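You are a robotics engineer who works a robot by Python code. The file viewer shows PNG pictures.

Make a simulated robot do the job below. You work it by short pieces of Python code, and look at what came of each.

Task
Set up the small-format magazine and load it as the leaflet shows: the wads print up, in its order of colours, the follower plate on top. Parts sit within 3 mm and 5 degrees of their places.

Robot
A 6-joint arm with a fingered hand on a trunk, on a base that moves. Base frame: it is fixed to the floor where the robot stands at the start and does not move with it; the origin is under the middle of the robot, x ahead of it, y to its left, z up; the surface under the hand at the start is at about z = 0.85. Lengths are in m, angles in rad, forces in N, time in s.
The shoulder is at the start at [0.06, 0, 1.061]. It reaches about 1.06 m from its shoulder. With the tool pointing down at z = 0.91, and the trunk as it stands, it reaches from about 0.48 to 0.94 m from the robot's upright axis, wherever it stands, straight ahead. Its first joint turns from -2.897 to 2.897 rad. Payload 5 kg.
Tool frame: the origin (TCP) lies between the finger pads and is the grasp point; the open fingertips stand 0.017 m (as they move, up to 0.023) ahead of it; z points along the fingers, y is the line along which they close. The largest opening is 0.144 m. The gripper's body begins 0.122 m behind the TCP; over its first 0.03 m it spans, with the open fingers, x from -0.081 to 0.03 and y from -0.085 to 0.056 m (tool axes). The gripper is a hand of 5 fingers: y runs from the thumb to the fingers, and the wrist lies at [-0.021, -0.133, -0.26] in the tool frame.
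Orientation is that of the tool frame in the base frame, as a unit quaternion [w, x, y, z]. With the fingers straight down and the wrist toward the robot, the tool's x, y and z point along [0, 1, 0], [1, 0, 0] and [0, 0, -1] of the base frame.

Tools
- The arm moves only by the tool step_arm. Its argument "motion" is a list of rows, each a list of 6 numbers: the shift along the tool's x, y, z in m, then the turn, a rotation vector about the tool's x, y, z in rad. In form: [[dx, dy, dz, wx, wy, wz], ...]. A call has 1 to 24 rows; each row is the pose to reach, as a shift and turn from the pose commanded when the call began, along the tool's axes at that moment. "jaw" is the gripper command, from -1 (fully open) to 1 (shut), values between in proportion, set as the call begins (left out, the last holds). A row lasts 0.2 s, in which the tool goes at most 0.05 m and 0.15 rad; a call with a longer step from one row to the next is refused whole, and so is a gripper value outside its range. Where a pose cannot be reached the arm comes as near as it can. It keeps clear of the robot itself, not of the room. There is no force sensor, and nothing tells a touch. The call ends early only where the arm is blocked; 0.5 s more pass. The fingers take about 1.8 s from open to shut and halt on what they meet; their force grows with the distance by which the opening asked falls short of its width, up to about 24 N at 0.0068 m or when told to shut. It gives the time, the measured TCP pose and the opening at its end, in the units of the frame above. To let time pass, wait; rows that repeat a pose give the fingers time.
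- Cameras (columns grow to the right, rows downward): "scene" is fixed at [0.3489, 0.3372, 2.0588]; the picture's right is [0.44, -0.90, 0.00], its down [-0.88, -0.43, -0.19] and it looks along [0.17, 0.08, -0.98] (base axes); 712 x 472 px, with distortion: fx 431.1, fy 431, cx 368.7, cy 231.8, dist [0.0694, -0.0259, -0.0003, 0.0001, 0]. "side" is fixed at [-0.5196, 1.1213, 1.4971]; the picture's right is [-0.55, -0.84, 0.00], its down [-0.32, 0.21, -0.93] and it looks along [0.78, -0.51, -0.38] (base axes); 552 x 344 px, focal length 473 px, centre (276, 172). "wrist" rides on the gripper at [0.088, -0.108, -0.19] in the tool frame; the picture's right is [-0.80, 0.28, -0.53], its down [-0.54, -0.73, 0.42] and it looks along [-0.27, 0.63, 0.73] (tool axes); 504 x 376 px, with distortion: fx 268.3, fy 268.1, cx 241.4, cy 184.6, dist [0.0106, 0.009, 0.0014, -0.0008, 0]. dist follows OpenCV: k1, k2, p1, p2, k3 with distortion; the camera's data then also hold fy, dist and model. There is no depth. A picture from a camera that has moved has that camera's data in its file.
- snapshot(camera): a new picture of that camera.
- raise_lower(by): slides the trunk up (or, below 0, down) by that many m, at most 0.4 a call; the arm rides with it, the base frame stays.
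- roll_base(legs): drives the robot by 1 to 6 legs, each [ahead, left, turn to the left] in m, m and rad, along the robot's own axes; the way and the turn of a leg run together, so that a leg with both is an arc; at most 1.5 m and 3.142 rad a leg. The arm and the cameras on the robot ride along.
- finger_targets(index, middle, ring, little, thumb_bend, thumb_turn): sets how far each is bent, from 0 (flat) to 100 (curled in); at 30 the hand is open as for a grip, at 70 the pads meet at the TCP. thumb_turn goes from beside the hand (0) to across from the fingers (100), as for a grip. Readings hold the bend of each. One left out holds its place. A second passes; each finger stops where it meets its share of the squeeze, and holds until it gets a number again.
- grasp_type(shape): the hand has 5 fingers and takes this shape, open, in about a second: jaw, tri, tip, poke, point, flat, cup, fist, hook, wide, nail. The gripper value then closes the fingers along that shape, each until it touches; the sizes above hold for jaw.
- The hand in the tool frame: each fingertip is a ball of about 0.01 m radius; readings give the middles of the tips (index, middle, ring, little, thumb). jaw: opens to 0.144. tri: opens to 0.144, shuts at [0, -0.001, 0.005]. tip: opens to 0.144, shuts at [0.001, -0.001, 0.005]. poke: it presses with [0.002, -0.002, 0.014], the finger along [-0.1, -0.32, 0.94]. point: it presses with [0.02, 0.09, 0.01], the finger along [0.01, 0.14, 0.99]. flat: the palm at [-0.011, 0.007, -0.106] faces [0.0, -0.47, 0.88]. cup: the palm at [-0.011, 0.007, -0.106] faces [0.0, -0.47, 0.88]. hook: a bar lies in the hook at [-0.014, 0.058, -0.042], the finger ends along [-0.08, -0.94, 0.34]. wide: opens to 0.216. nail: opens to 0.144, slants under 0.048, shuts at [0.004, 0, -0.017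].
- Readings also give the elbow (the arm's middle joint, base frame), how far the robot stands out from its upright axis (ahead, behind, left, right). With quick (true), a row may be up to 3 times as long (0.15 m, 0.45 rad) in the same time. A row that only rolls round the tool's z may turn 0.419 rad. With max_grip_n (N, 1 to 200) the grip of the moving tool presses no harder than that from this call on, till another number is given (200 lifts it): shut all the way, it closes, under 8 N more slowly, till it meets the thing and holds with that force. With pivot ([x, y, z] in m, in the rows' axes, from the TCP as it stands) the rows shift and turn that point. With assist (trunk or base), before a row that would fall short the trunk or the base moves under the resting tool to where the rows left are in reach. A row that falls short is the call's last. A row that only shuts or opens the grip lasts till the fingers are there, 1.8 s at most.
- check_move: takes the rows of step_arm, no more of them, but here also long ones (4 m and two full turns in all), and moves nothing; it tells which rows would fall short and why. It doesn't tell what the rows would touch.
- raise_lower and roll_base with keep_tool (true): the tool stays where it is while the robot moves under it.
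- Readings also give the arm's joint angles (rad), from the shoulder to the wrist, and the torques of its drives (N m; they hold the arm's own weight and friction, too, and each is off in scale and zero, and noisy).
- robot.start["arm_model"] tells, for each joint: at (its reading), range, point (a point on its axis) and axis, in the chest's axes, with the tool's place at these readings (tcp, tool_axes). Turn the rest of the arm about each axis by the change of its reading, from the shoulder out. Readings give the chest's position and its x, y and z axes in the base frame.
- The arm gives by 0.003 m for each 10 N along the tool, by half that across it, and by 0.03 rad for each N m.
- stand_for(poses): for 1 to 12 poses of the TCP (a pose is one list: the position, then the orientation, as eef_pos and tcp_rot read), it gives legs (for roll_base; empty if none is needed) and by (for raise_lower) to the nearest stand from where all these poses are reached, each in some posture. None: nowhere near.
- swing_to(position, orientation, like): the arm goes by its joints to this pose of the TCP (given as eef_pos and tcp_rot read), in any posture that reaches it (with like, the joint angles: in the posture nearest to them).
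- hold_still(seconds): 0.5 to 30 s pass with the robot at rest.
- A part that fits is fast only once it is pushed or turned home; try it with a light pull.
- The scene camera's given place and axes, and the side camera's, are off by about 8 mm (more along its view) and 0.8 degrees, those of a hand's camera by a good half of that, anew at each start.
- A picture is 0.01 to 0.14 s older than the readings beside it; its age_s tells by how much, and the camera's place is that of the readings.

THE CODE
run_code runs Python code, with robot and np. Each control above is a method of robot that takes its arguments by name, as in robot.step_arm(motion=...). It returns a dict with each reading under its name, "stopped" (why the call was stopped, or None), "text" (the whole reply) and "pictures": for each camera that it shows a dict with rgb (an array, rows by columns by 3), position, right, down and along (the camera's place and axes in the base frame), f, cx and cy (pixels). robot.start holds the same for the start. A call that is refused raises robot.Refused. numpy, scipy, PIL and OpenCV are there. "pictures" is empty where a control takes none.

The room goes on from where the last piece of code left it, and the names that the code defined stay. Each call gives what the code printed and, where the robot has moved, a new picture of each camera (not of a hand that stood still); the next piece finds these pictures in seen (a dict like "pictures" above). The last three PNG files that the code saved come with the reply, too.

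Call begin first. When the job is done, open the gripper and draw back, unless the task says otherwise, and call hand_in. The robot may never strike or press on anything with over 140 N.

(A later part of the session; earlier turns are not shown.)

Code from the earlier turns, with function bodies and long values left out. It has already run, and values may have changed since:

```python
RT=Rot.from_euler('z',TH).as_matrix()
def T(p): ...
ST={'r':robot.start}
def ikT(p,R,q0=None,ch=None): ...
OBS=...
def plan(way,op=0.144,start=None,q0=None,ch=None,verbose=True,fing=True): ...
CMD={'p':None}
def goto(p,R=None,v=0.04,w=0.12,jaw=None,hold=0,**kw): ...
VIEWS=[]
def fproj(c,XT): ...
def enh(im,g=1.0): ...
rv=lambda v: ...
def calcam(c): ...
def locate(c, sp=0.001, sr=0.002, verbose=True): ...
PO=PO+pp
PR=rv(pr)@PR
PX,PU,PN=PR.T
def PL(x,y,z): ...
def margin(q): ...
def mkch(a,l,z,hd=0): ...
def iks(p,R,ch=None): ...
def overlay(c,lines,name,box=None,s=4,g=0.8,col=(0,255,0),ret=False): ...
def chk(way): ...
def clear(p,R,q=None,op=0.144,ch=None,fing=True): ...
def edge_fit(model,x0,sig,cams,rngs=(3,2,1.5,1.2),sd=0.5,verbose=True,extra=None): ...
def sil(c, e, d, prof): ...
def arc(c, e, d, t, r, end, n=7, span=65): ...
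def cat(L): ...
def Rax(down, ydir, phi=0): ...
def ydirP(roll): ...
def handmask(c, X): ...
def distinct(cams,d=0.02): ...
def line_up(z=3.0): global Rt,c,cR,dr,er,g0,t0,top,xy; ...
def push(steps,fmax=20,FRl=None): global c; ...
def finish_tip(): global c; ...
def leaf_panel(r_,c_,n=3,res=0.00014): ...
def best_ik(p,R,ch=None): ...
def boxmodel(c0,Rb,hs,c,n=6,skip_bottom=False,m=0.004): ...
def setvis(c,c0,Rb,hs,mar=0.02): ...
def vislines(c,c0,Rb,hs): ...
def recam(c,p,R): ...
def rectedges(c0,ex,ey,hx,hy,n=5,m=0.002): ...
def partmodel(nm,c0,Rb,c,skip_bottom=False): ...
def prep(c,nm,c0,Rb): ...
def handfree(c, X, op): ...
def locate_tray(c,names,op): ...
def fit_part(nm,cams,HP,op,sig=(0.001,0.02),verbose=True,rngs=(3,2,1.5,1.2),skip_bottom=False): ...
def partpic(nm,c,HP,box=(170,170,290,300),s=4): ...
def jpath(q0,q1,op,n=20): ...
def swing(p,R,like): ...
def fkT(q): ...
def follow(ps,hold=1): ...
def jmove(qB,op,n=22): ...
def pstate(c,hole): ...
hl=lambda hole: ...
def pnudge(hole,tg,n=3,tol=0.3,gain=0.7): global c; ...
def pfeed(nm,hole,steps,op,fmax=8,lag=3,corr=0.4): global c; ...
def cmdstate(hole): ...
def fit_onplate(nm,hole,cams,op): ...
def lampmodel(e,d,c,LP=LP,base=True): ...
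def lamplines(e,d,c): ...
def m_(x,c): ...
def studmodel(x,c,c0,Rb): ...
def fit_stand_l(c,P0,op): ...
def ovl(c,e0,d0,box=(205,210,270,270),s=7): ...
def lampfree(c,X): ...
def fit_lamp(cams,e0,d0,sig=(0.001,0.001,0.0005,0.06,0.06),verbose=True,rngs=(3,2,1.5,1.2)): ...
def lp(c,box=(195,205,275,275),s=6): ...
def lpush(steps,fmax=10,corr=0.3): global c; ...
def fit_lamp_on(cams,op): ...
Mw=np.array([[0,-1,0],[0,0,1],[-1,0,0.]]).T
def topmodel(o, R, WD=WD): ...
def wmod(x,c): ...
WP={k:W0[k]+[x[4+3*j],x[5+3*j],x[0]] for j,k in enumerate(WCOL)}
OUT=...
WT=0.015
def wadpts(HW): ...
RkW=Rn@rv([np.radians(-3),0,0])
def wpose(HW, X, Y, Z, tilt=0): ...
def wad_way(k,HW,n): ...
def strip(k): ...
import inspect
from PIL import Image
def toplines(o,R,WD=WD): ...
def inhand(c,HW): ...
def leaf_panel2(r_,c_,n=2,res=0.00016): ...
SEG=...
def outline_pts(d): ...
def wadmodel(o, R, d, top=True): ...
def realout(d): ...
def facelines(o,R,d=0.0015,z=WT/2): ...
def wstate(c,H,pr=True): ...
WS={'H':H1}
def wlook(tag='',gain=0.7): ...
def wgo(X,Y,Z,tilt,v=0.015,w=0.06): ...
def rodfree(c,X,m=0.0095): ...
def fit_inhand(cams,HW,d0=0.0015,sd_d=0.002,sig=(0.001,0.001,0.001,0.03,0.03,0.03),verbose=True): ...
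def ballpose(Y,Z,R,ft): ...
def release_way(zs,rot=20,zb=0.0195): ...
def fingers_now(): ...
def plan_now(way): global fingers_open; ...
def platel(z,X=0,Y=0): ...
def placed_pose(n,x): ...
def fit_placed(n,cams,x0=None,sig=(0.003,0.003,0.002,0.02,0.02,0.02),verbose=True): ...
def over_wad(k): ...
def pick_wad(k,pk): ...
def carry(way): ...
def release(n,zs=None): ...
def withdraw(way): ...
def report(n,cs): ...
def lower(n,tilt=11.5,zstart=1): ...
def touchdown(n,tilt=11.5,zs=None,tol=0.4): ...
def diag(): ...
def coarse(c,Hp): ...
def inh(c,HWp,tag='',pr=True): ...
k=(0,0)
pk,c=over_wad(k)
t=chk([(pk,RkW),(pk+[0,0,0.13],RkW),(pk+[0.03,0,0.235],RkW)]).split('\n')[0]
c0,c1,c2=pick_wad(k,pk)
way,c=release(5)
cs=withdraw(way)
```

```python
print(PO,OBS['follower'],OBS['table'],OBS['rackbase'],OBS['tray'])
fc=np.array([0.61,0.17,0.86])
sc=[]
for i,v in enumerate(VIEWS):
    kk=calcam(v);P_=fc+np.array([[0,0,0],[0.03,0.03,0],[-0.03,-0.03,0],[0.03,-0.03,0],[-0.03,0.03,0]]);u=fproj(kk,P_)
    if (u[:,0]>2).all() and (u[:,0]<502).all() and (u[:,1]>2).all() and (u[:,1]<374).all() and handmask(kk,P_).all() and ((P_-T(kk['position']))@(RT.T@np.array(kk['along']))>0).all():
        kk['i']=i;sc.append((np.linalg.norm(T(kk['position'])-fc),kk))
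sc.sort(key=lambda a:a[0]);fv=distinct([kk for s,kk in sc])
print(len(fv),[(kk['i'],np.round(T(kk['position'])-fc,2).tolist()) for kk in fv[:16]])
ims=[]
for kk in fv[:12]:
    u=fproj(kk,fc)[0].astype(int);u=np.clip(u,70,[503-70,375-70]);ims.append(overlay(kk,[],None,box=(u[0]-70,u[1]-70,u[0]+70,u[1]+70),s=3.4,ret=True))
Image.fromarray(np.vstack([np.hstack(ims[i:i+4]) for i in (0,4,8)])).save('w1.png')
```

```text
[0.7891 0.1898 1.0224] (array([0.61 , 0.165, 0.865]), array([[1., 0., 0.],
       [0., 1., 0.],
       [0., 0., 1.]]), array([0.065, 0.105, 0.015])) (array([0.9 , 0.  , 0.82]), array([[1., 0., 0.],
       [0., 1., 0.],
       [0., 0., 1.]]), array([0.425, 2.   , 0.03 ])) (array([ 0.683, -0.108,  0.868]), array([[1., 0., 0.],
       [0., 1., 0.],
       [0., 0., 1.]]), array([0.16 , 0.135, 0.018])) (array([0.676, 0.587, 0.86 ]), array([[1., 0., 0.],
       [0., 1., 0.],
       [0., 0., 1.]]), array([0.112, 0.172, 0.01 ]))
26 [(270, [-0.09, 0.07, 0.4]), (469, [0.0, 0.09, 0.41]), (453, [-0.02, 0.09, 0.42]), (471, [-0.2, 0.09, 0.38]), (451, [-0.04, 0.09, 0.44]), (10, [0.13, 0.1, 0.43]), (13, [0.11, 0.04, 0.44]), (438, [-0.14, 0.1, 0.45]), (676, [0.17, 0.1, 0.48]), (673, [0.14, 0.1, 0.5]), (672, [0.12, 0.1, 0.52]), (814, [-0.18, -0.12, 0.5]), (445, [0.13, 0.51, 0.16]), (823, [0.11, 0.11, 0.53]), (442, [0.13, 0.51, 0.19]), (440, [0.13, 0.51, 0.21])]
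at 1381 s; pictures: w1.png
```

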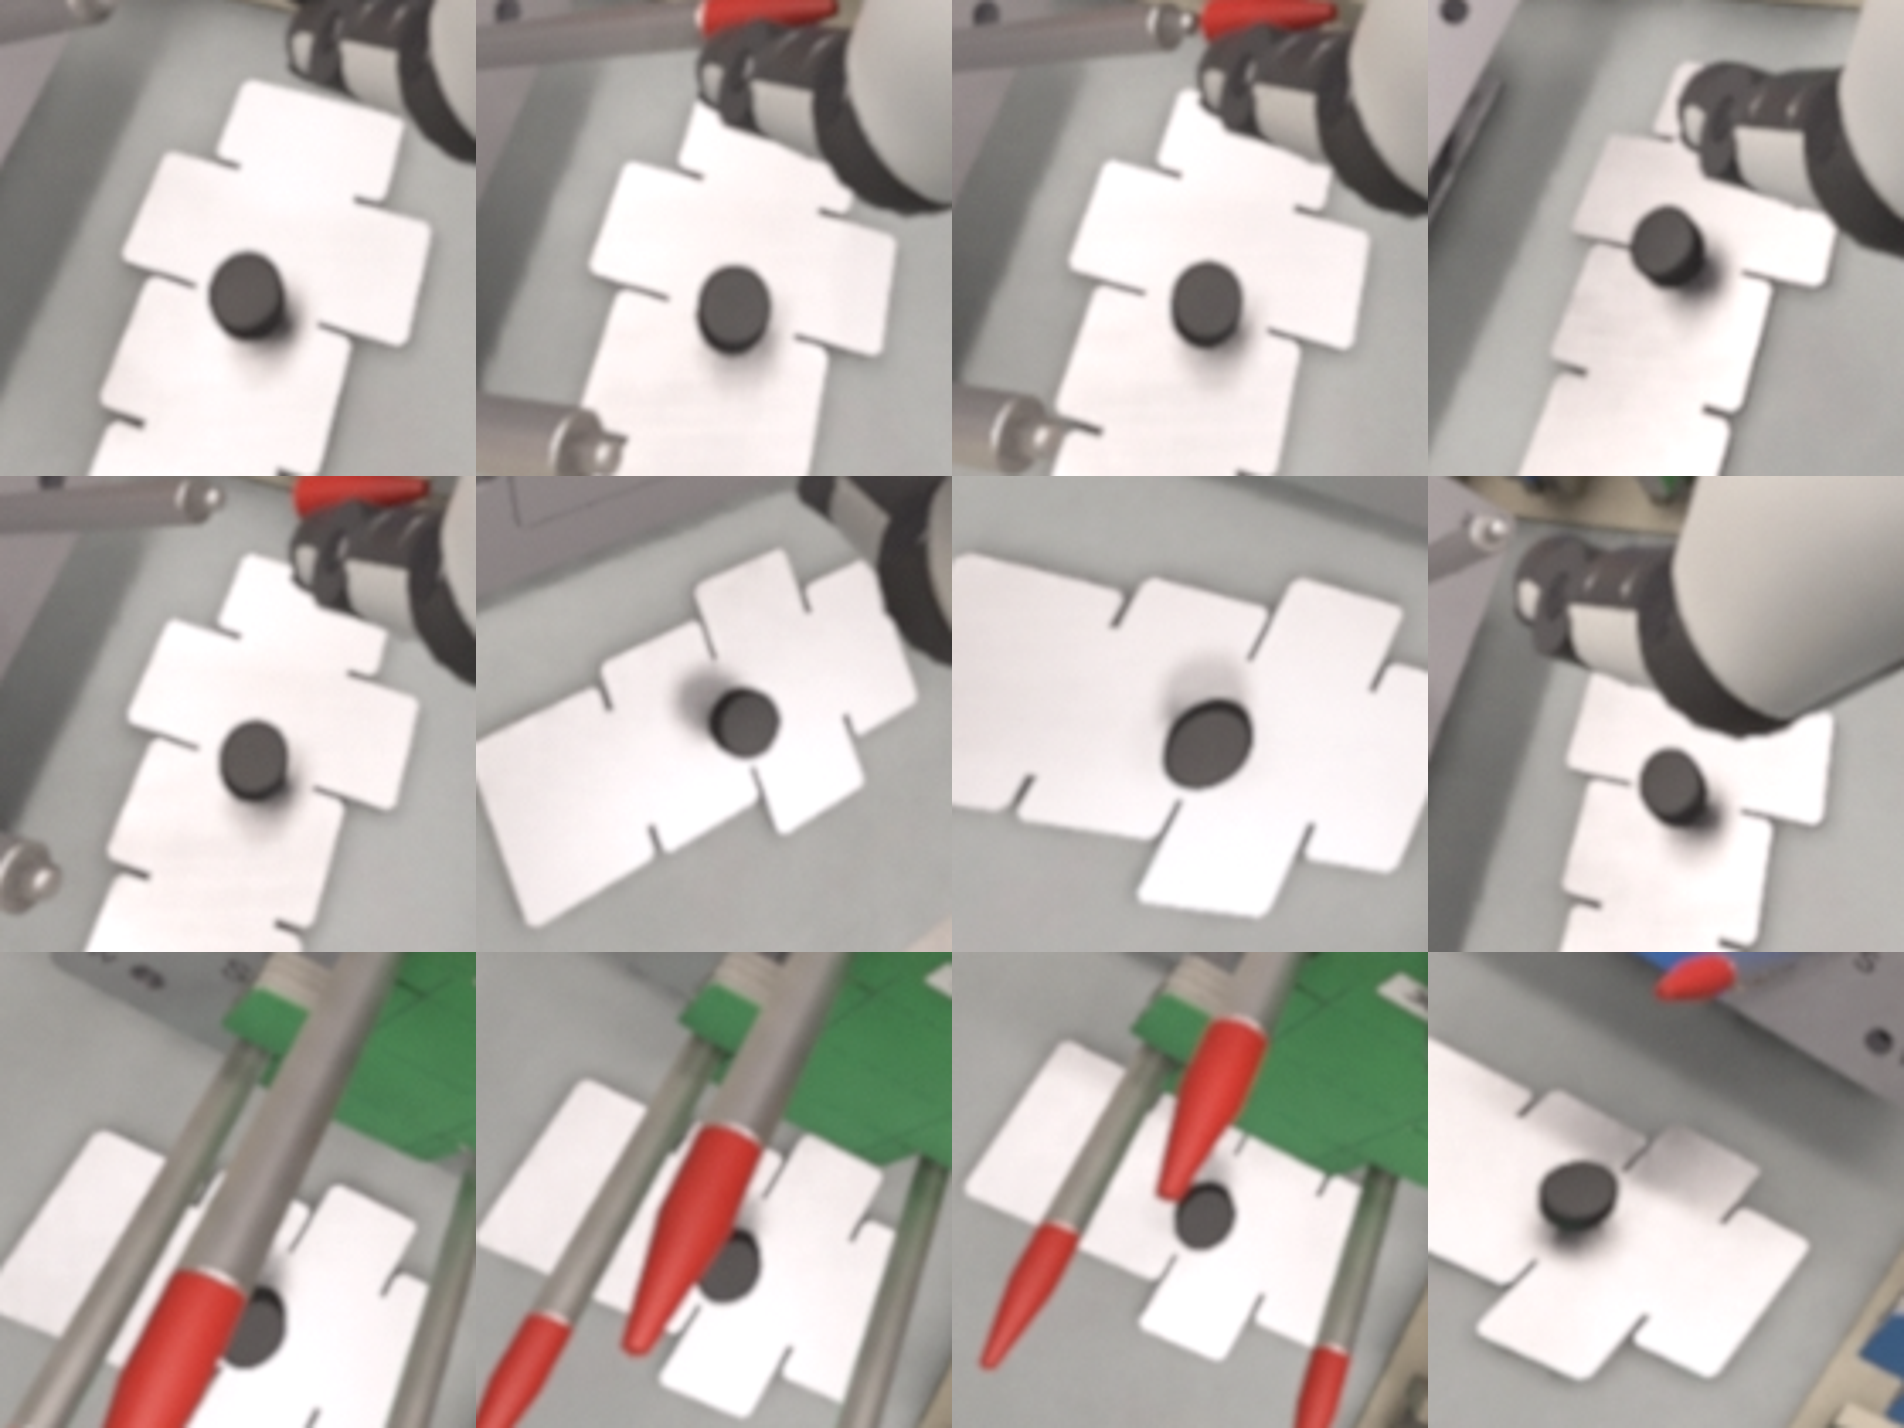

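```python
low=[kk for kk in fv if (T(kk['position'])-fc)[2]<0.3]
print([(kk['i'],np.round(T(kk['position'])-fc,2).tolist()) for kk in low])
ims=[]
for kk in low[:5]:
    u=fproj(kk,np.array([0.61,0.16,0.87]))[0].astype(int);u=np.clip(u,30,[503-30,375-30]);ims.append(overlay(kk,[],None,box=(u[0]-30,u[1]-30,u[0]+30,u[1]+30),s=10,ret=True))
r=robot.snapshot(camera='side');im=r['pictures']['side']['rgb']
ims.append(np.array(Image.fromarray(enh(im,0.8)[175:225,277:327]).resize((600,600),Image.BICUBIC)))
while len(ims)<6:ims.append(ims[-1]*0)
Image.fromarray(np.vstack([np.hstack(ims[:3]),np.hstack(ims[3:6])])).save('w1.png')
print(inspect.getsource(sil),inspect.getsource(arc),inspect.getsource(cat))
```

```text
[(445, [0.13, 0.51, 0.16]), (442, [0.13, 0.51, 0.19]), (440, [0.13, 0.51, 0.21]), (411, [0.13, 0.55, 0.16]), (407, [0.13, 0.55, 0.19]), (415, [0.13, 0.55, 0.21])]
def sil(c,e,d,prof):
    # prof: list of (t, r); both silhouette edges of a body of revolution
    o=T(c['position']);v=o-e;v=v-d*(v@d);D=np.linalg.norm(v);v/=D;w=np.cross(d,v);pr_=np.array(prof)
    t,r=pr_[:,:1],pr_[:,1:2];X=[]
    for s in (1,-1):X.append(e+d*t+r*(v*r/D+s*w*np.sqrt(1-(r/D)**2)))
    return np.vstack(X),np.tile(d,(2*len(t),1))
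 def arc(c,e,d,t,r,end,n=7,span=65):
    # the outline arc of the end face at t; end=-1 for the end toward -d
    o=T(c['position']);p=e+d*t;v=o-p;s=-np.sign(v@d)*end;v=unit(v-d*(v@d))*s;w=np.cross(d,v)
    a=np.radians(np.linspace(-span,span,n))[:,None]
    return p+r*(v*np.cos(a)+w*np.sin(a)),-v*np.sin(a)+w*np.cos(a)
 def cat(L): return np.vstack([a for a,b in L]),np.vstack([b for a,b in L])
at 1381 s; pictures: w1.png
```

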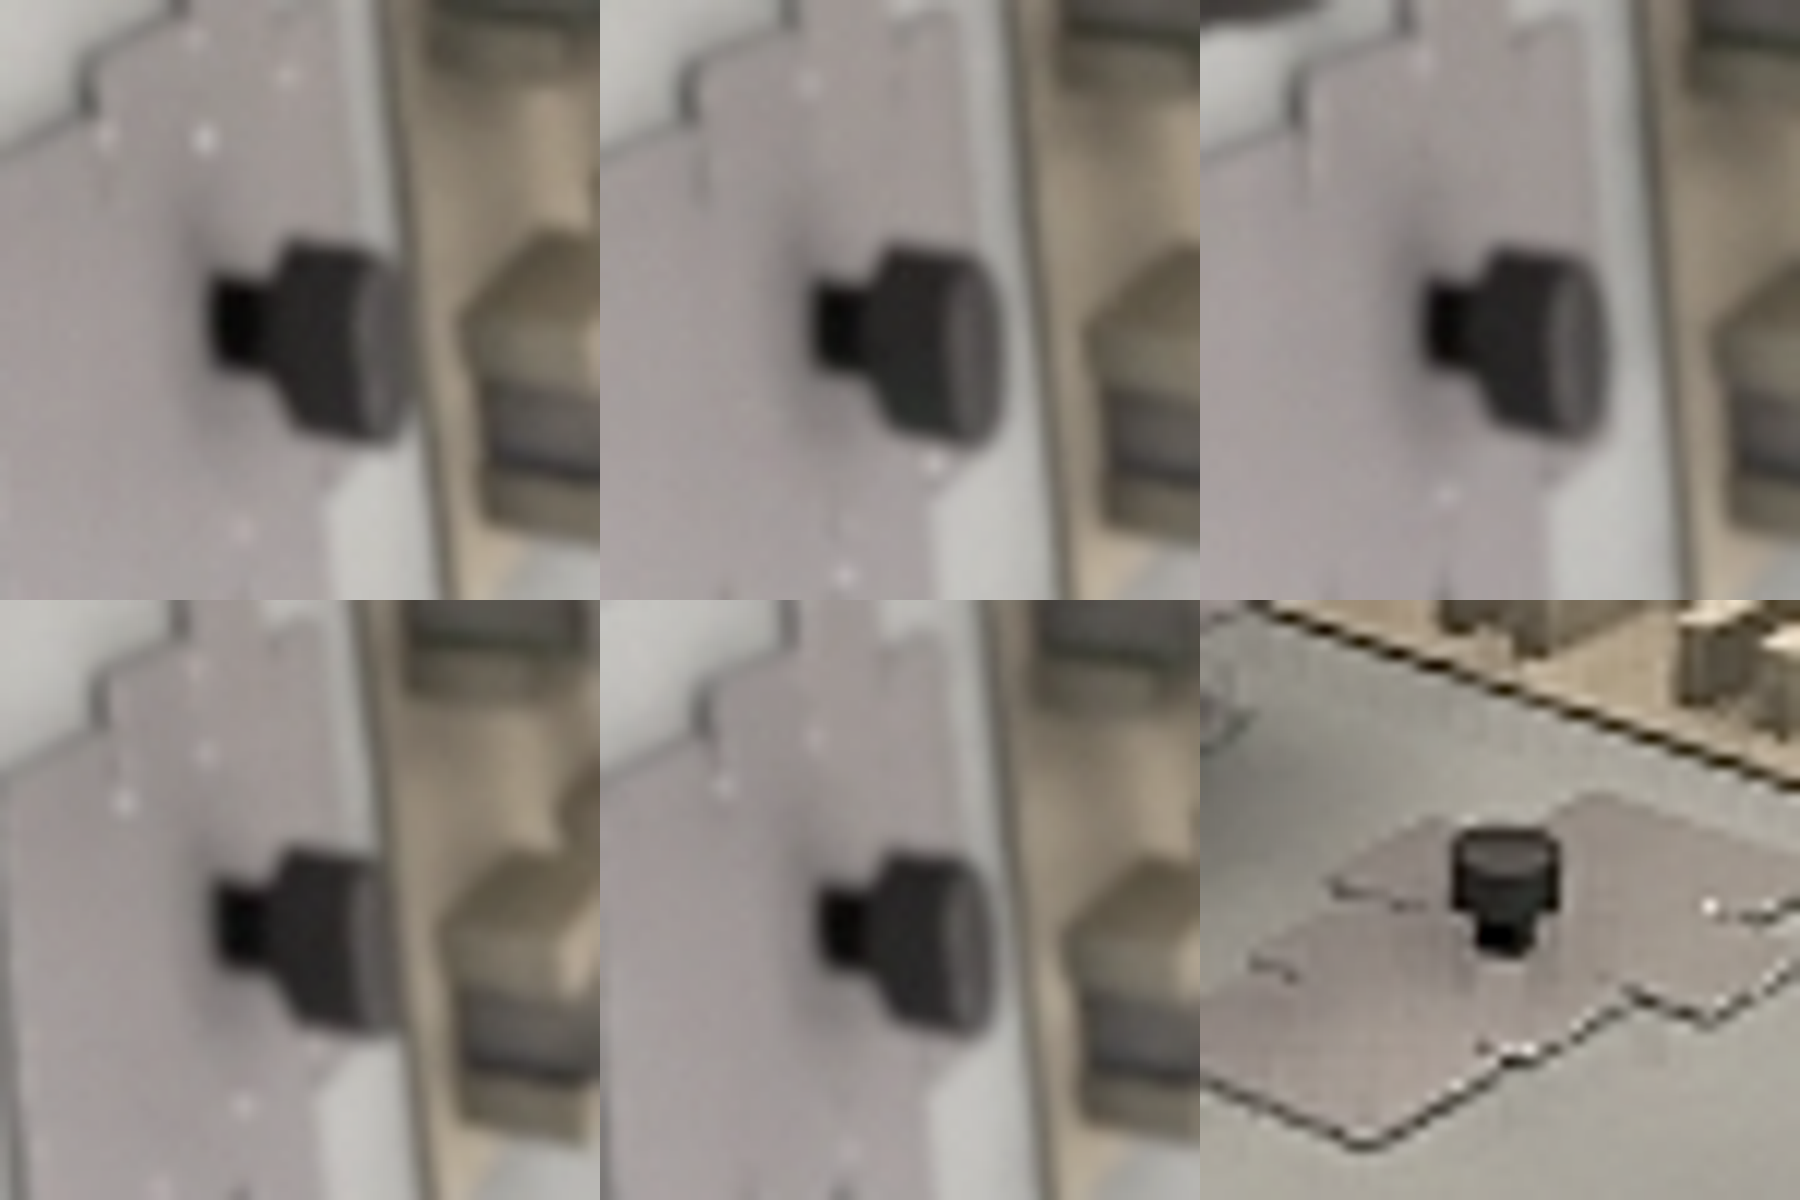

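```python
SEG2=[(a,b,n) for a,b,n in SEG]
SEG2[4]=((-0.059,-0.060),(-0.046,-0.060),3);SEG2[8]=((0.046,-0.060),(0.059,-0.060),3);SEG2[2]=((-0.047,-0.0115),(-0.059,-0.0115),3);SEG2[10]=((0.059,-0.0115),(0.051,-0.0115),2)
def segpts(SG,d):
    X_=[];T_=[];I_=[]
    for i,(a,b,n) in enumerate(SG):
        a=np.array(a);b=np.array(b);t=(b-a)/np.linalg.norm(b-a);nin=np.array([-t[1],t[0]]);di=d[i] if np.ndim(d) else d
        for s in np.linspace(0,1,n):X_.append(a+(b-a)*s+nin*di);T_.append(t);I_.append(i)
    return np.array(X_),np.array(T_),np.array(I_)
def knobmodel(c,e,d,K):
    return cat([sil(c,e,d,[(t,K['r']) for t in np.linspace(K['h0']+0.002,K['h1']-0.002,3)]),arc(c,e,d,K['h1'],K['r'],1,9,75),arc(c,e,d,K['h0'],K['r'],-1,9,75)])
def folmodel(o,R,dd=0):
    X_,T_,I_=segpts(SEG2,dd);return o+np.c_[X_,np.zeros(len(X_))]@R.T,np.c_[T_,np.zeros(len(T_))]@R.T
tops=[locate(VIEWS[kk['i']],verbose=False) for kk in fv if kk['i'] in (270,469,453,471,451,10,13,438,814,823)]
lows=[locate(VIEWS[kk['i']],verbose=False) for kk in low[:5]]
for c in tops+lows:c['mask']=True;c['thr']=0.006
def m1(x,c): return folmodel(np.array([x[0],x[1],0.853]),rv([0,0,x[2]]),x[3])
best=None
xf=edge_fit(m1,[0.605,0.168,0,0],[0.01,0.01,0.05,0.001],tops,rngs=(8,6,4,3,2,1.5))
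def m2(x,c):
    K=dict(r=x[2],h0=x[3],h1=x[4]);return knobmodel(c,np.array([x[0],x[1],0.853]),np.array([0,0,1.]),K)
xk=edge_fit(m2,[xf[0],xf[1]-0.005,0.015,0.014,0.028],[0.01,0.01,0.003,0.005,0.005],tops+lows,rngs=(6,4,3,2,1.5))
ims=[]
for kk in tops[:4]+tops[-2:]+lows[:2]:
    u=fproj(kk,fc)[0].astype(int);u=np.clip(u,70,[503-70,375-70])
    L=[np.array([np.array([xf[0],xf[1],0.853])+rv([0,0,xf[2]])@[x,y,0] for x,y in OUT])]+[np.array([[xk[0]+xk[2]*np.cos(t),xk[1]+xk[2]*np.sin(t),0.853+h] for t in np.linspace(0,6.3,30)]) for h in xk[3:5]]
    ims.append(overlay(kk,L,None,box=(u[0]-70,u[1]-70,u[0]+70,u[1]+70),s=3.4,ret=True))
Image.fromarray(np.vstack([np.hstack(ims[i:i+4]) for i in (0,4)])).save('w1.png')
```

```text
fit [606.78 169.46  -2.66   0.01] sd [0.07 0.07 1.06 0.05] n [26, 22, 26, 26, 30, 42, 44, 22, 41, 43] rms 0.27
fit [606.47 161.69  14.56  14.54  28.71] sd [0.07 0.07 0.06 0.22 0.2 ] n [23, 24, 24, 24, 23, 24, 24, 23, 24, 19, 19, 24, 22, 21, 22] rms 0.29
at 1381 s; pictures: w1.png
```

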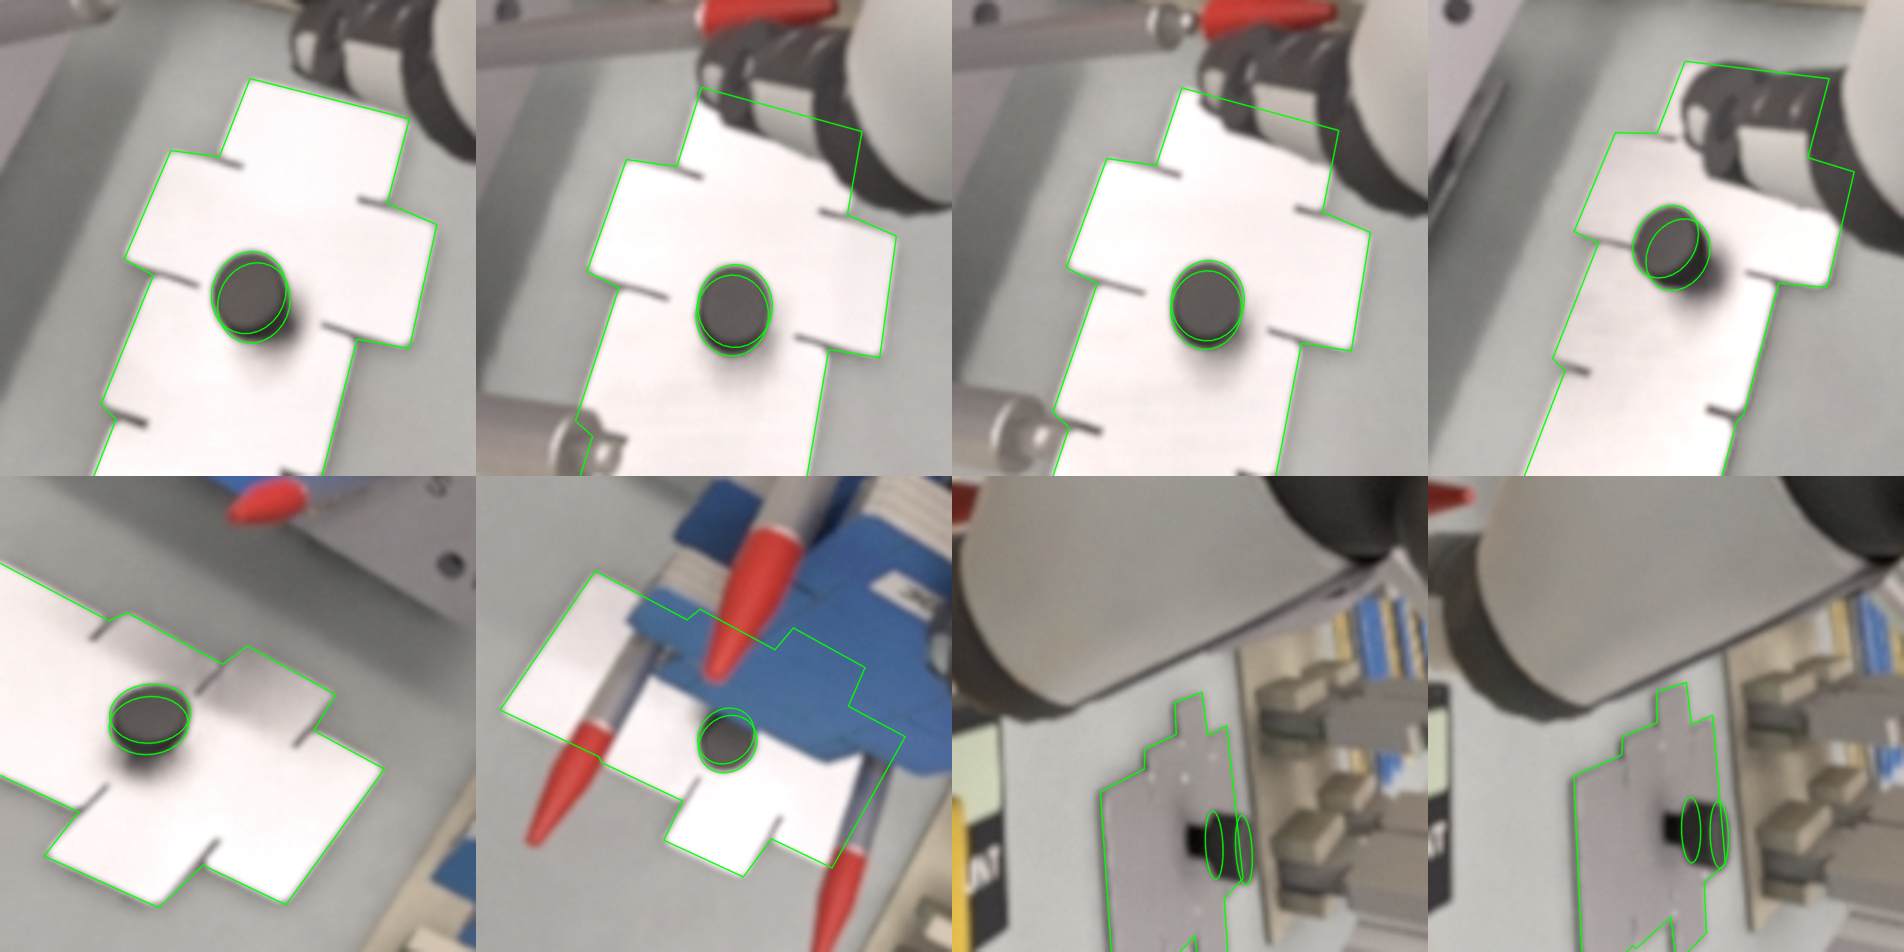

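```python
KN=np.array([xk[0],xk[1],0.8745]);FO=np.array([xf[0],xf[1],0.853]);FRt=rv([0,0,xf[2]])
def setstack(n):
    h=WT*n
    OBS['stack']=(PL(0.003,-0.006,h/2),PR,np.array([0.045,0.103,h/2]));OBS['stackw']=(PL(0,-0.038,h/2),PR,np.array([0.063,0.028,h/2]))
setstack(8);fo_=OBS.pop('follower')
def Rpick(psi,phi): 
    y=np.array([np.sin(np.radians(psi)),np.cos(np.radians(psi)),0]);return Rax(np.array([0,0,-1.]),y,phi)
for psi in (-30,0,20,40,60,120,140,160,180,210):
    row=[]
    for phi in (-50,-40,-30,-20,0,20,30,40,50):
        R=Rpick(psi,phi);cl=clear(KN-R@[0,0,0.005],R,None,0.045);kx=min([k_ for k_ in cl if k_!='table'],key=lambda k_:cl[k_][0])
        row.append('%d:%3d %-6s t%2d'%(phi,cl[kx][0]*1000,kx[:6],cl['table'][0]*1000))
    print(psi,' | '.join(row))
```

```text
-30 -50:-48 plate  t 5 | -40:-60 plate  t 6 | -30:-64 stack  t 8 | -20:-54 stack  t10 | 0:-49 stack  t14 | 20: -9 stack  t10 | 30: 10 stack  t 8 | 40: 33 stack  t 6 | 50: 32 rackba t 5
0 -50:-56 plate  t 5 | -40:-42 stack  t 6 | -30:-41 stack  t 8 | -20:-41 stack  t10 | 0:-39 stack  t14 | 20:-16 stack  t10 | 30:  7 stack  t 8 | 40: 30 stack  t 6 | 50: 46 stack  t 5
20 -50:-46 plate  t 5 | -40:-34 plate  t 6 | -30:-29 stack  t 8 | -20:-34 stack  t10 | 0:-38 stack  t14 | 20:-22 stack  t10 | 30: -2 stack  t 8 | 40: 20 stack  t 6 | 50: 40 stack  t 5
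40 -50:-25 plate  t 5 | -40:-24 plate  t 6 | -30:-23 stack  t 8 | -20:-25 stack  t10 | 0:-25 stack  t14 | 20:-25 stack  t10 | 30:-11 stack  t 8 | 40:  7 stack  t 6 | 50: 25 stack  t 5
60 -50: -7 plate  t 5 | -40: -3 plate  t 6 | -30:-11 stack  t 8 | -20:-18 stack  t10 | 0:-20 stack  t14 | 20:-26 stack  t10 | 30:-19 stack  t 8 | 40: -7 stack  t 6 | 50:  6 stack  t 5
120 -50:  0 rackba t 5 | -40: 22 rackba t 6 | -30: 33 stack  t 8 | -20: 13 stack  t10 | 0:-13 stack  t14 | 20:-21 stack  t10 | 30:-25 stack  t 8 | 40:-29 stack  t 6 | 50:-30 stack  t 5
140 -50: 15 rackba t 5 | -40: 33 rackba t 6 | -30: 41 stack  t 8 | -20: 21 stack  t10 | 0:-10 stack  t14 | 20:-30 stack  t10 | 30:-32 stack  t 8 | 40:-37 stack  t 6 | 50:-43 stack  t 5
160 -50: 52 rackba t 5 | -40: 54 rod_ll t 6 | -30: 22 rod_ll t 8 | -20:  0 rod_ll t10 | 0: -8 stack  t14 | 20:-37 stack  t10 | 30:-43 stack  t 8 | 40:-47 stack  t 6 | 50:-53 stack  t 5
180 -50: 58 rod_ll t 5 | -40: 26 rod_ll t 6 | -30:  0 rod_ll t 8 | -20: -6 rod_ll t10 | 0:-27 rod_ll t14 | 20:-41 stack  t10 | 30:-61 stack  t 8 | 40:-61 stack  t 6 | 50:-60 stack  t 5
210 -50: 28 rod_ll t 5 | -40:  7 rod_ll t 6 | -30: -2 rod_ll t 8 | -20:-19 stackw t10 | 0:-51 stack  t14 | 20:-58 stack  t10 | 30:-80 stack  t 8 | 40:-84 stack  t 6 | 50:-64 plate  t 5
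at 1381 s; pictures: none, as the robot has not moved
```

```python
KP=PL(0,-0.0078-0.004,0.12+0.003+0.0215)
def Rplace(psi,phi): return Rax(-PN,ydirP(psi),phi)
opts=[(0,40),(0,45),(-15,40),(-30,40),(120,-30),(125,-25),(135,-25),(135,-30),(150,-35)]
for psi,phi in opts:
    R=Rplace(psi,phi);cl=clear(KP-R@[0,0,0.005],R,None,0.042);ks=sorted(cl,key=lambda k_:cl[k_][0])[:3]
    R0_=Rpick(psi,phi);cl0=clear(KN-R0_@[0,0,0.005],R0_,None,0.045);k0=sorted(cl0,key=lambda k_:cl0[k_][0])[1:3]
    print((psi,phi),'place',[(k_,cl[k_]) for k_ in ks],'pick',[(k_,cl0[k_]) for k_ in k0])
    res=[]
    for a_,l_ in ((0.05,0.074),(-0.05,0.074),(-0.05,0.25),(-0.05,0.4)):
        for z_ in (1.177,1.05,0.92):
            ch=mkch(a_,l_,z_);q1=iks(KP,R,ch);q0=iks(KN,R0_,ch)
            for sgn in (1,-1):
                a1=[q for q in q1 if q[5]*sgn>0];a0=[q for q in q0 if q[5]*sgn>0]
                if a1 and a0:
                    q2,e=ikT(KP+PN*0.09,R,a1[0],ch)
                    if e<1e-3:res.append((round(float(min(margin(a1[0]),margin(a0[0]),margin(q2))),2),a_,l_,z_,np.round(a0[0],1).tolist(),np.round(a1[0],1).tolist()))
    for x in sorted(res,key=lambda x:-x[0])[:3]:print('    ',x)
```

```text
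(0, 40) place [('rod_ll', (-0.002, 21)), ('rod_ul', (-0.001, 16)), ('stack', (0.006, 11))] pick [('stack', (0.03, 7)), ('rod_lr', (0.043, 9))]
     (0.56, -0.05, 0.074, 0.92, [0.1, 0.1, 0.0, 2.0, -1.7, -0.9, 0.7], [-0.6, 0.2, 0.0, 1.8, 1.7, -1.4, -1.1])
     (0.46, -0.05, 0.074, 1.05, [0.1, 0.3, 0.0, 2.1, -1.4, -0.8, 0.2], [-0.6, 0.3, 0.0, 2.0, 1.7, -1.6, -0.7])
     (0.42, -0.05, 0.25, 0.92, [0.5, 0.2, 0.0, 1.8, -1.7, -1.3, 0.7], [-0.2, -0.0, 0.0, 2.0, 1.3, -1.1, -1.0])
(0, 45) place [('rod_ll', (-0.005, 21)), ('rod_ul', (-0.001, 16)), ('stack', (0.006, 11))] pick [('stack', (0.04, 25)), ('rod_lr', (0.054, 9))]
     (0.49, -0.05, 0.074, 0.92, [0.1, 0.1, 0.0, 2.1, -1.6, -0.9, 0.5], [-0.6, 0.2, 0.0, 1.8, 1.8, -1.6, -1.1])
     (0.45, -0.05, 0.25, 0.92, [0.5, 0.2, 0.0, 1.9, -1.7, -1.2, 0.5], [-0.3, 0.0, 0.0, 2.0, 1.4, -1.2, -1.0])
     (0.44, -0.05, 0.074, 1.177, [0.1, 0.6, 0.0, 2.1, -1.0, -0.9, -0.4], [-0.6, 0.6, 0.0, 1.9, 1.8, -1.8, -0.5])
(-15, 40) place [('rod_ll', (0.005, 22)), ('stack', (0.006, 11)), ('rod_ul', (0.009, 17))] pick [('stack', (0.035, 7)), ('rod_lr', (0.04, 9))]
     (0.48, -0.05, 0.074, 0.92, [0.2, 0.2, 0.0, 1.9, -1.7, -1.2, 0.7], [-0.5, 0.1, 0.0, 2.0, 1.4, -1.3, -1.1])
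     (0.32, -0.05, 0.074, 1.05, [0.2, 0.4, 0.0, 2.0, -1.6, -1.1, 0.3], [-0.5, 0.3, 0.0, 2.1, 1.4, -1.5, -0.7])
     (0.32, -0.05, 0.4, 0.92, [0.7, 0.6, 0.0, 1.3, -1.7, -1.9, 0.8], [0.2, -0.0, 0.0, 2.1, 0.4, -0.8, -0.5])
(-30, 40) place [('stack', (0.006, 11)), ('stackw', (0.014, 13)), ('rod_ul', (0.018, 17))] pick [('stack', (0.033, 9)), ('rod_lr', (0.036, 9))]
     (0.35, -0.05, 0.074, 0.92, [0.2, 0.4, 0.0, 1.7, -1.7, -1.5, 0.7], [-0.5, 0.0, 0.0, 2.1, 1.0, -1.2, -1.1])
     (0.3, -0.05, 0.4, 0.92, [0.7, 0.8, 0.0, 1.0, -1.5, -2.3, 0.9], [0.4, -0.0, 0.0, 2.2, -0.0, -1.0, -0.3])
     (0.27, -0.05, 0.4, 0.92, [0.7, 0.8, 0.0, 1.0, -0.0, 2.3, 2.5], [0.4, -0.0, 0.0, 2.2, 2.6, 1.0, 2.3])
(120, -30) place [('rod_ll', (-0.007, 27)), ('rod_lr', (-0.002, 17)), ('stack', (0.008, 12))] pick [('stack', (0.033, 5)), ('rackbase', (0.038, 25))]
     (0.39, -0.05, 0.4, 1.05, [0.6, 0.4, 0.0, 1.9, -1.6, -0.6, 2.2], [0.0, 0.2, 0.0, 2.0, 1.8, -0.9, 1.0])
     (0.36, -0.05, 0.074, 1.177, [-0.1, 0.6, 0.0, 2.2, 0.1, -0.5, 0.9], [-0.6, 0.6, 0.0, 1.8, 2.2, -1.5, 1.4])
     (0.35, -0.05, 0.25, 1.05, [0.4, 0.3, 0.0, 2.1, -1.3, -0.3, 1.9], [-0.3, 0.2, 0.0, 2.0, 2.0, -1.2, 1.0])
(125, -25) place [('rod_ll', (-0.004, 26)), ('rod_lr', (0.001, 17)), ('stack', (0.009, 12))] pick [('stack', (0.025, 5)), ('rackbase', (0.046, 25))]
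     (0.38, -0.05, 0.074, 1.177, [-0.1, 0.5, 0.0, 2.2, 0.6, -0.4, 0.5], [-0.6, 0.5, 0.0, 1.7, 2.3, -1.4, 1.2])
     (0.38, -0.05, 0.4, 1.05, [0.6, 0.4, 0.0, 2.0, -1.7, -0.4, 2.2], [0.1, 0.1, 0.0, 2.0, 2.0, -0.9, 0.7])
     (0.37, -0.05, 0.25, 1.177, [0.3, 0.6, 0.0, 2.1, -0.3, -0.4, 1.0], [-0.3, 0.4, 0.0, 2.0, 2.0, -1.1, 1.2])
(135, -25) place [('rod_ll', (-0.003, 26)), ('rod_lr', (0.003, 16)), ('stack', (0.009, 12))] pick [('stack', (0.029, 5)), ('rod_ll', (0.042, 0))]
     (0.39, -0.05, 0.25, 1.177, [0.2, 0.5, 0.0, 2.2, 0.2, -0.4, 0.7], [-0.3, 0.4, 0.0, 1.9, 2.2, -1.1, 1.1])
     (0.33, -0.05, 0.4, 1.177, [0.5, 0.6, 0.0, 2.0, -0.5, -0.3, 1.2], [0.0, 0.3, 0.0, 2.0, 1.9, -0.8, 1.0])
     (0.31, -0.05, 0.4, 1.177, [0.5, 0.6, 0.0, 2.0, 2.4, 0.3, -2.1], [0.0, 0.3, 0.0, 2.0, -1.6, 0.8, -2.6])
(135, -30) place [('rod_ll', (-0.008, 26)), ('rod_lr', (0.004, 16)), ('stack', (0.008, 12))] pick [('stack', (0.039, 5)), ('rackbase', (0.045, 25))]
     (0.38, -0.05, 0.4, 1.177, [0.6, 0.6, 0.0, 2.0, 2.3, 0.4, -2.0], [0.0, 0.4, 0.0, 2.0, -1.7, 0.9, -2.4])
     (0.38, -0.05, 0.4, 1.177, [0.6, 0.6, 0.0, 2.0, -0.6, -0.4, 1.3], [0.0, 0.4, 0.0, 2.0, 1.9, -0.9, 1.2])
     (0.36, -0.05, 0.25, 1.177, [0.2, 0.6, 0.0, 2.2, 0.0, -0.5, 0.9], [-0.3, 0.4, 0.0, 1.9, 2.2, -1.2, 1.3])
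(150, -35) place [('rod_ll', (-0.01, 24)), ('stack', (0.007, 12)), ('stackw', (0.007, 12))] pick [('rod_ll', (0.051, 0)), ('rackbase', (0.053, 7))]
     (0.46, -0.05, 0.4, 1.177, [0.5, 0.6, 0.0, 2.1, -0.0, -0.5, 1.1], [-0.0, 0.4, 0.0, 1.8, 2.2, -1.0, 1.2])
     (0.31, -0.05, 0.25, 1.177, [0.1, 0.6, 0.0, 2.3, 0.5, -0.6, 0.9], [-0.3, 0.5, 0.0, 1.8, 2.4, -1.2, 1.3])
     (0.23, -0.05, 0.4, 1.05, [0.5, 0.3, 0.0, 2.1, -0.3, -0.2, 1.2], [-0.0, 0.3, 0.0, 1.7, 2.4, -1.1, 0.9])
at 1381 s; pictures: none, as the robot has not moved
```

```python
OBS['follower']=fo_;setstack(6)
k=(0,1)
goto(np.r_[0.66,-0.034,1.24],RkW,v=0.035)
goto(np.r_[0.60,-0.17,1.20],RkW,v=0.035)
pk,c=over_wad(k)
print(c['tp']-CMD['p'],ST['r']['joint angles'],ST['r']['opening'])
overlay(c,toplines(WP[k],Mw),'w1.png',box=(110,160,330,340),s=4)
```

```text
every row is in reach
[-0.0006  0.0003 -0.0018] [0.744, 0.021, 0.0, 2.142, 0.686, 0.714, -1.564] 0.0346
at 1389 s; pictures: scene, wrist, side, w1.png
```

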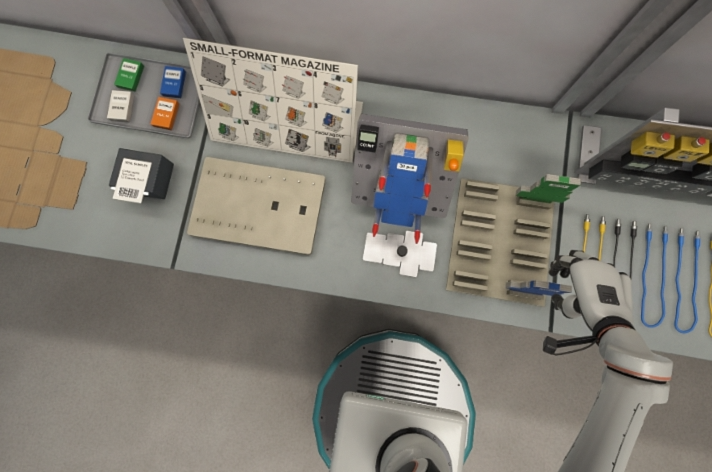

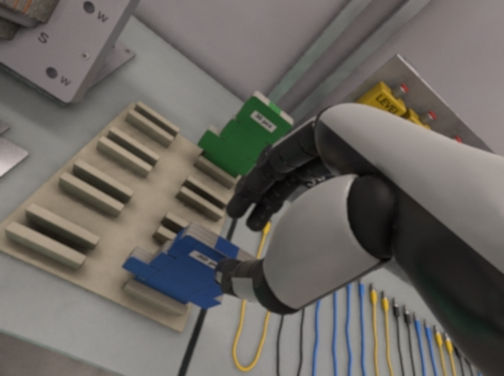

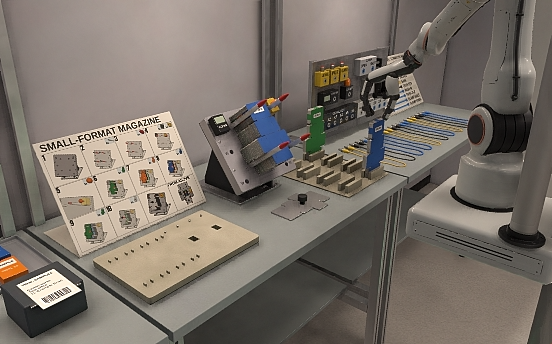

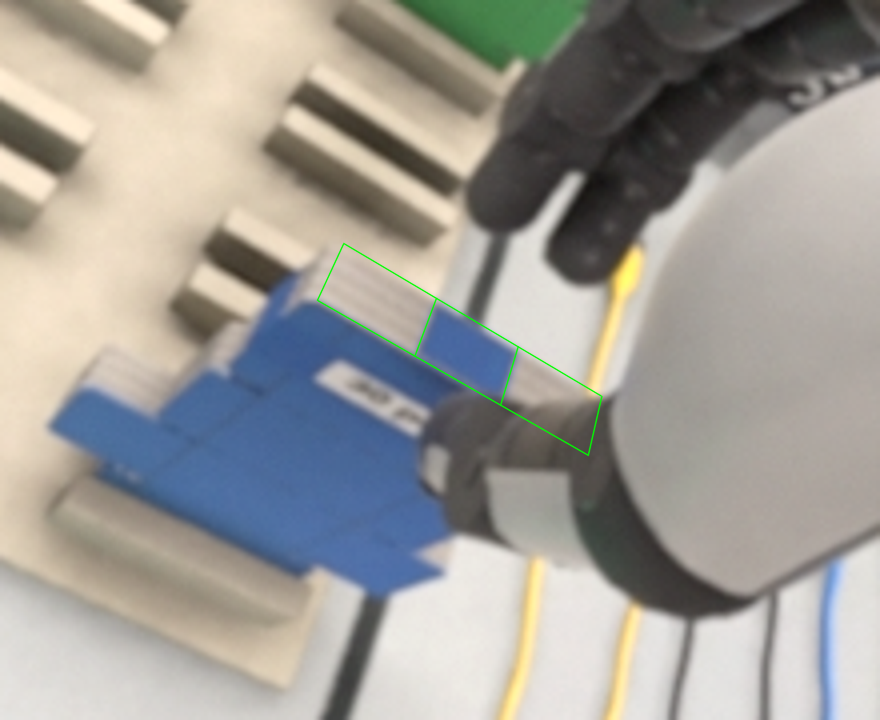

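```python
t=chk([(pk,RkW),(pk+[0,0,0.13],RkW),(pk+[0.03,0,0.235],RkW)]).split('\n')[0];print(t);assert t.startswith('every')
c0,c1,c2=pick_wad(k,pk)
Image.fromarray(np.hstack([overlay(c,facelines(*inhand(c,WS['H']),0),None,box=(110,185,290,320),s=5,ret=True) for c in (c1,c2)])).save('w1.png')
n=6
way=[(pk+[0.03,0,0.235],RkW),wpose(WS['H'],0.06,-0.06,0.26,15),wpose(WS['H'],0,-0.1,0.205,12)]
plan(way,op=0.012);print(chk(way))
```

```text
every row is in reach
offsets [[0.5, 0.6, -1.1], [0.3, 1.5, -2.2], [0.5, 1.6, -2.0]] [ 0.52 -0.1   0.01]
opening 0.0083 [[0.0126, 0.014, 0.0061], [-0.0131, 0.0158, 0.0055], [0.0005, -0.017, 0.0044]]
fit [  0.09   0.53  -1.14 -13.11  10.43  14.05  -0.17] sd [0.34 0.67 0.45 1.94 3.27 2.21 0.16] n [53] rms 0.30
fit [ 0.29  0.51 -0.94 -0.02  2.39 -3.08 -0.22] sd [0.27 0.53 0.38 1.62 2.85 1.94 0.15] n [53, 34] rms 0.37
 in hand: o [-0.2 -0.3 -9.1] rot [-0.27  2.51  0.15] | 
ik 0.0000 dq 0.05 [ 0.69 -0.06  0.    1.72  0.21  1.14 -1.19] {}
ik 0.0000 dq 0.07 [-0.1   0.08  0.    1.4  -0.54  1.63 -0.35] {}
ik 0.0000 dq 0.03 [-0.2   0.21  0.    1.41 -0.53  1.53 -0.19] {'rod_ur': (0.051, 15), 'rod_lr': (0.03, 49), 'rod_ul': (0.051, 14), 'rod_ll': (0.03, 56)}
every row is in reach
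fingertips at the last pose, as now bent (base frame): [[0.566, 0.386, 1.232], [0.575, 0.362, 1.233], [0.597, 0.346, 1.332], [0.602, 0.33, 1.34], [0.543, 0.367, 1.246]]
at 1399 s; pictures: scene, wrist, side, w1.png
```

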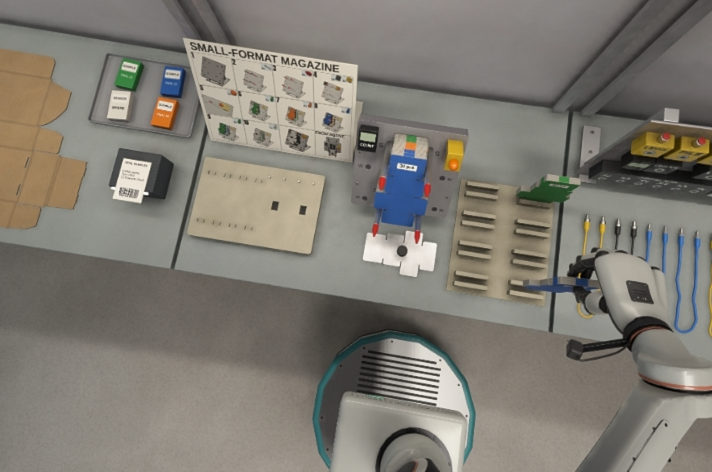

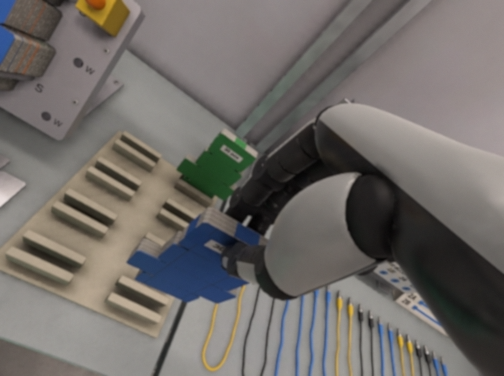

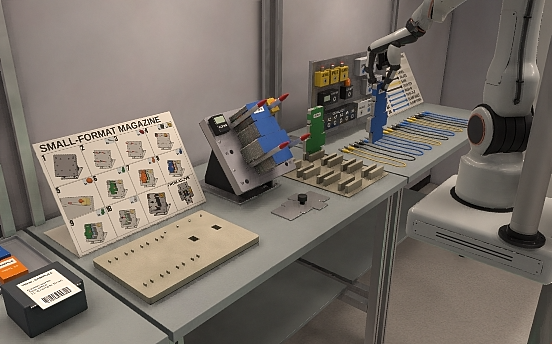

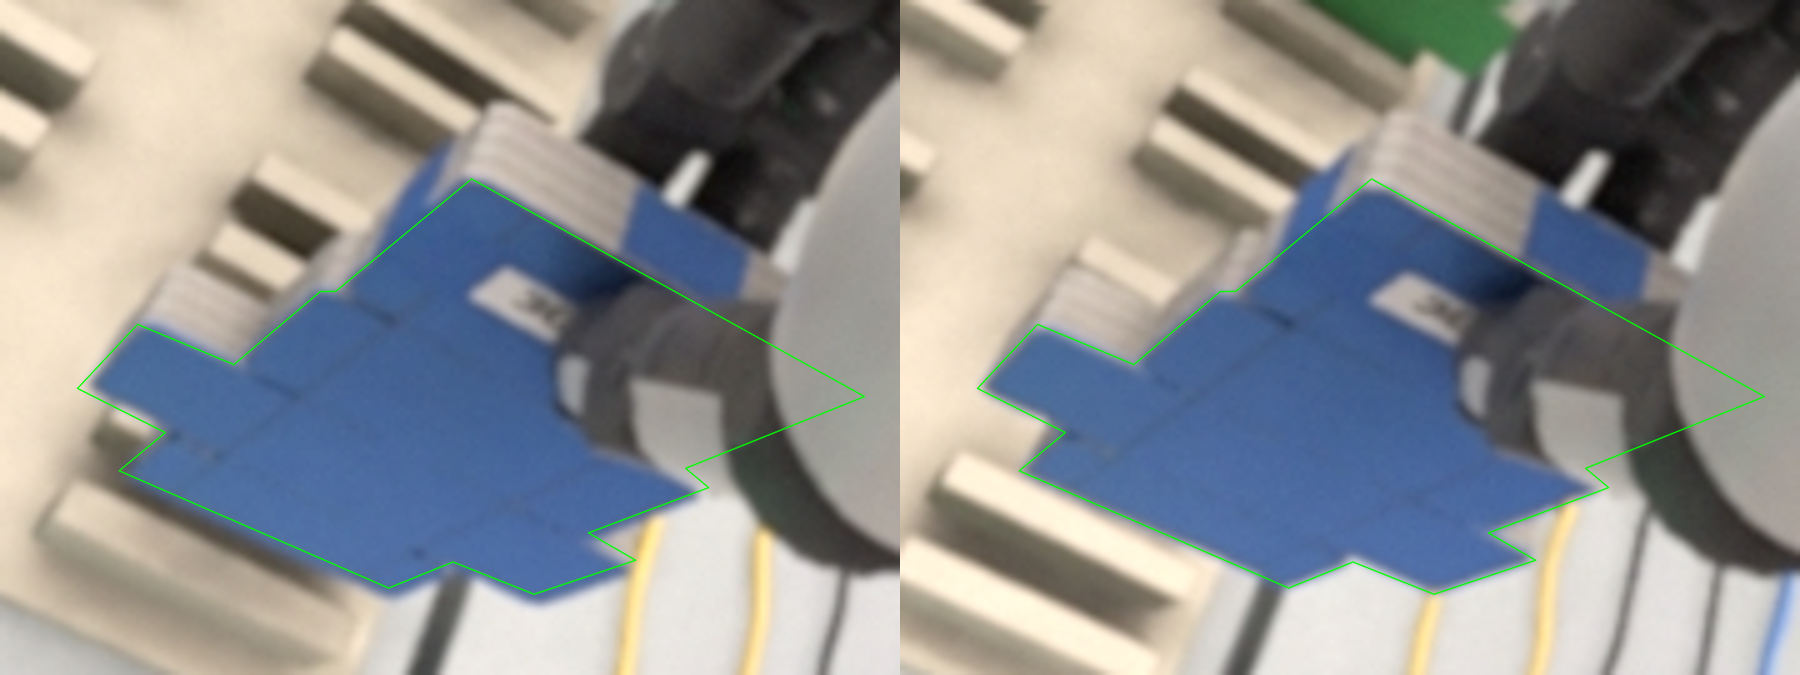

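```python
c=carry(way);cs=lower(6);s=touchdown(6)
overlay(WS['c'],facelines(*inhand(WS['c'],WS['H']),0),'w1.png',box=(100,170,290,340),s=5)
cl=locate(VIEWS[-1])
```

```text
in hand: o [ 0.4 -1.1 -9.1] rot [2.65 1.72 0.47] | bottom [ 59.6 -57.8 250.4] top [ 57.7 132.7 312.9] tilt 18.1 roll 0.8 yaw 0.32
 in hand: o [ 0.5 -1.4 -9. ] rot [3.38 1.38 0.61] | bottom [   0.7 -100.5  202.3] top [ -0.8  95.1 246.7] tilt 12.8 roll 0.8 yaw 0.26
 in hand: o [ 0.5 -1.4 -9. ] rot [3.51 1.43 0.49] | bottom [  -0.9 -101.8  182.9] top [ -0.6  94.4 224.1] tilt 11.9 roll -0.1 yaw -0.06
 in hand: o [ 0.5 -1.4 -9.1] rot [3.65 1.41 0.49] | bottom [   0.9 -100.6  164.2] top [  0.8  95.9 204.2] tilt 11.5 roll -0.1 yaw 0.07
 in hand: o [ 0.2 -1.2 -9.1] rot [3.4  2.19 0.13] | bottom [  -1.3 -100.9  150.9] top [ -0.1  95.7 190.1] tilt 11.3 roll -0.9 yaw -0.19
 in hand: o [ 0.2 -1.2 -9.1] rot [3.62 2.33 0.13] | bottom [  -0.5 -100.9  133.1] top [ -0.1  95.5 173.3] tilt 11.6 roll -0.0 yaw -0.12
 in hand: o [ 0.1 -1.2 -9. ] rot [3.45 2.25 0.09] | bottom [   0.3 -101.8  119.7] top [  0.8  94.7 159.3] tilt 11.4 roll 0.0 yaw -0.15
 in hand: o [ 0.1 -1.2 -9. ] rot [3.53 2.38 0.12] | bottom [  -0.7 -101.3  105.1] top [ -0.1  95.2 144.9] tilt 11.4 roll -0.0 yaw -0.17
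 in hand: o [ 0.1 -1.2 -9.1] rot [3.61 2.33 0.11] | bottom [  -0.8 -101.5   93.8] top [ -0.2  94.9 134.2] tilt 11.6 roll 0.0 yaw -0.19
 in hand: o [ 0.1 -1.2 -9.1] rot [3.6  2.34 0.1 ] | bottom [   1.3 -102.6   91.7] top [  0.1  94.  131.2] tilt 11.3 roll 0.4 yaw 0.25
 in hand: o [ 0.1 -1.2 -9.1] rot [3.65 2.3  0.09] | bottom [   0.7 -102.1   90.2] top [  0.1  94.6 129.5] tilt 11.3 roll -0.3 yaw 0.22
 in hand: o [ 0.1 -1.2 -9.1] rot [3.65 2.3  0.07] | bottom [   0.5 -102.5   90.6] top [  0.6  94.1 129.9] tilt 11.3 roll 0.2 yaw -0.07
 in hand: o [ 0.1 -1.2 -9. ] rot [3.64 2.32 0.13] | bottom [   0.2 -101.6   90.9] top [  0.   95.  130.3] tilt 11.3 roll 0.2 yaw 0.00
 in hand: o [ 0.1 -1.2 -9.1] rot [3.55 2.32 0.11] | bottom [   0.2 -102.4   89.4] top [ -0.1  93.9 130.3] tilt 11.8 roll -0.1 yaw 0.11
locate n=3 dp [-1.26  0.29 -0.44] dr [ 0.08  0.02 -0.08] rms 0.17
at 1415 s; pictures: scene, wrist, side, w1.png
```

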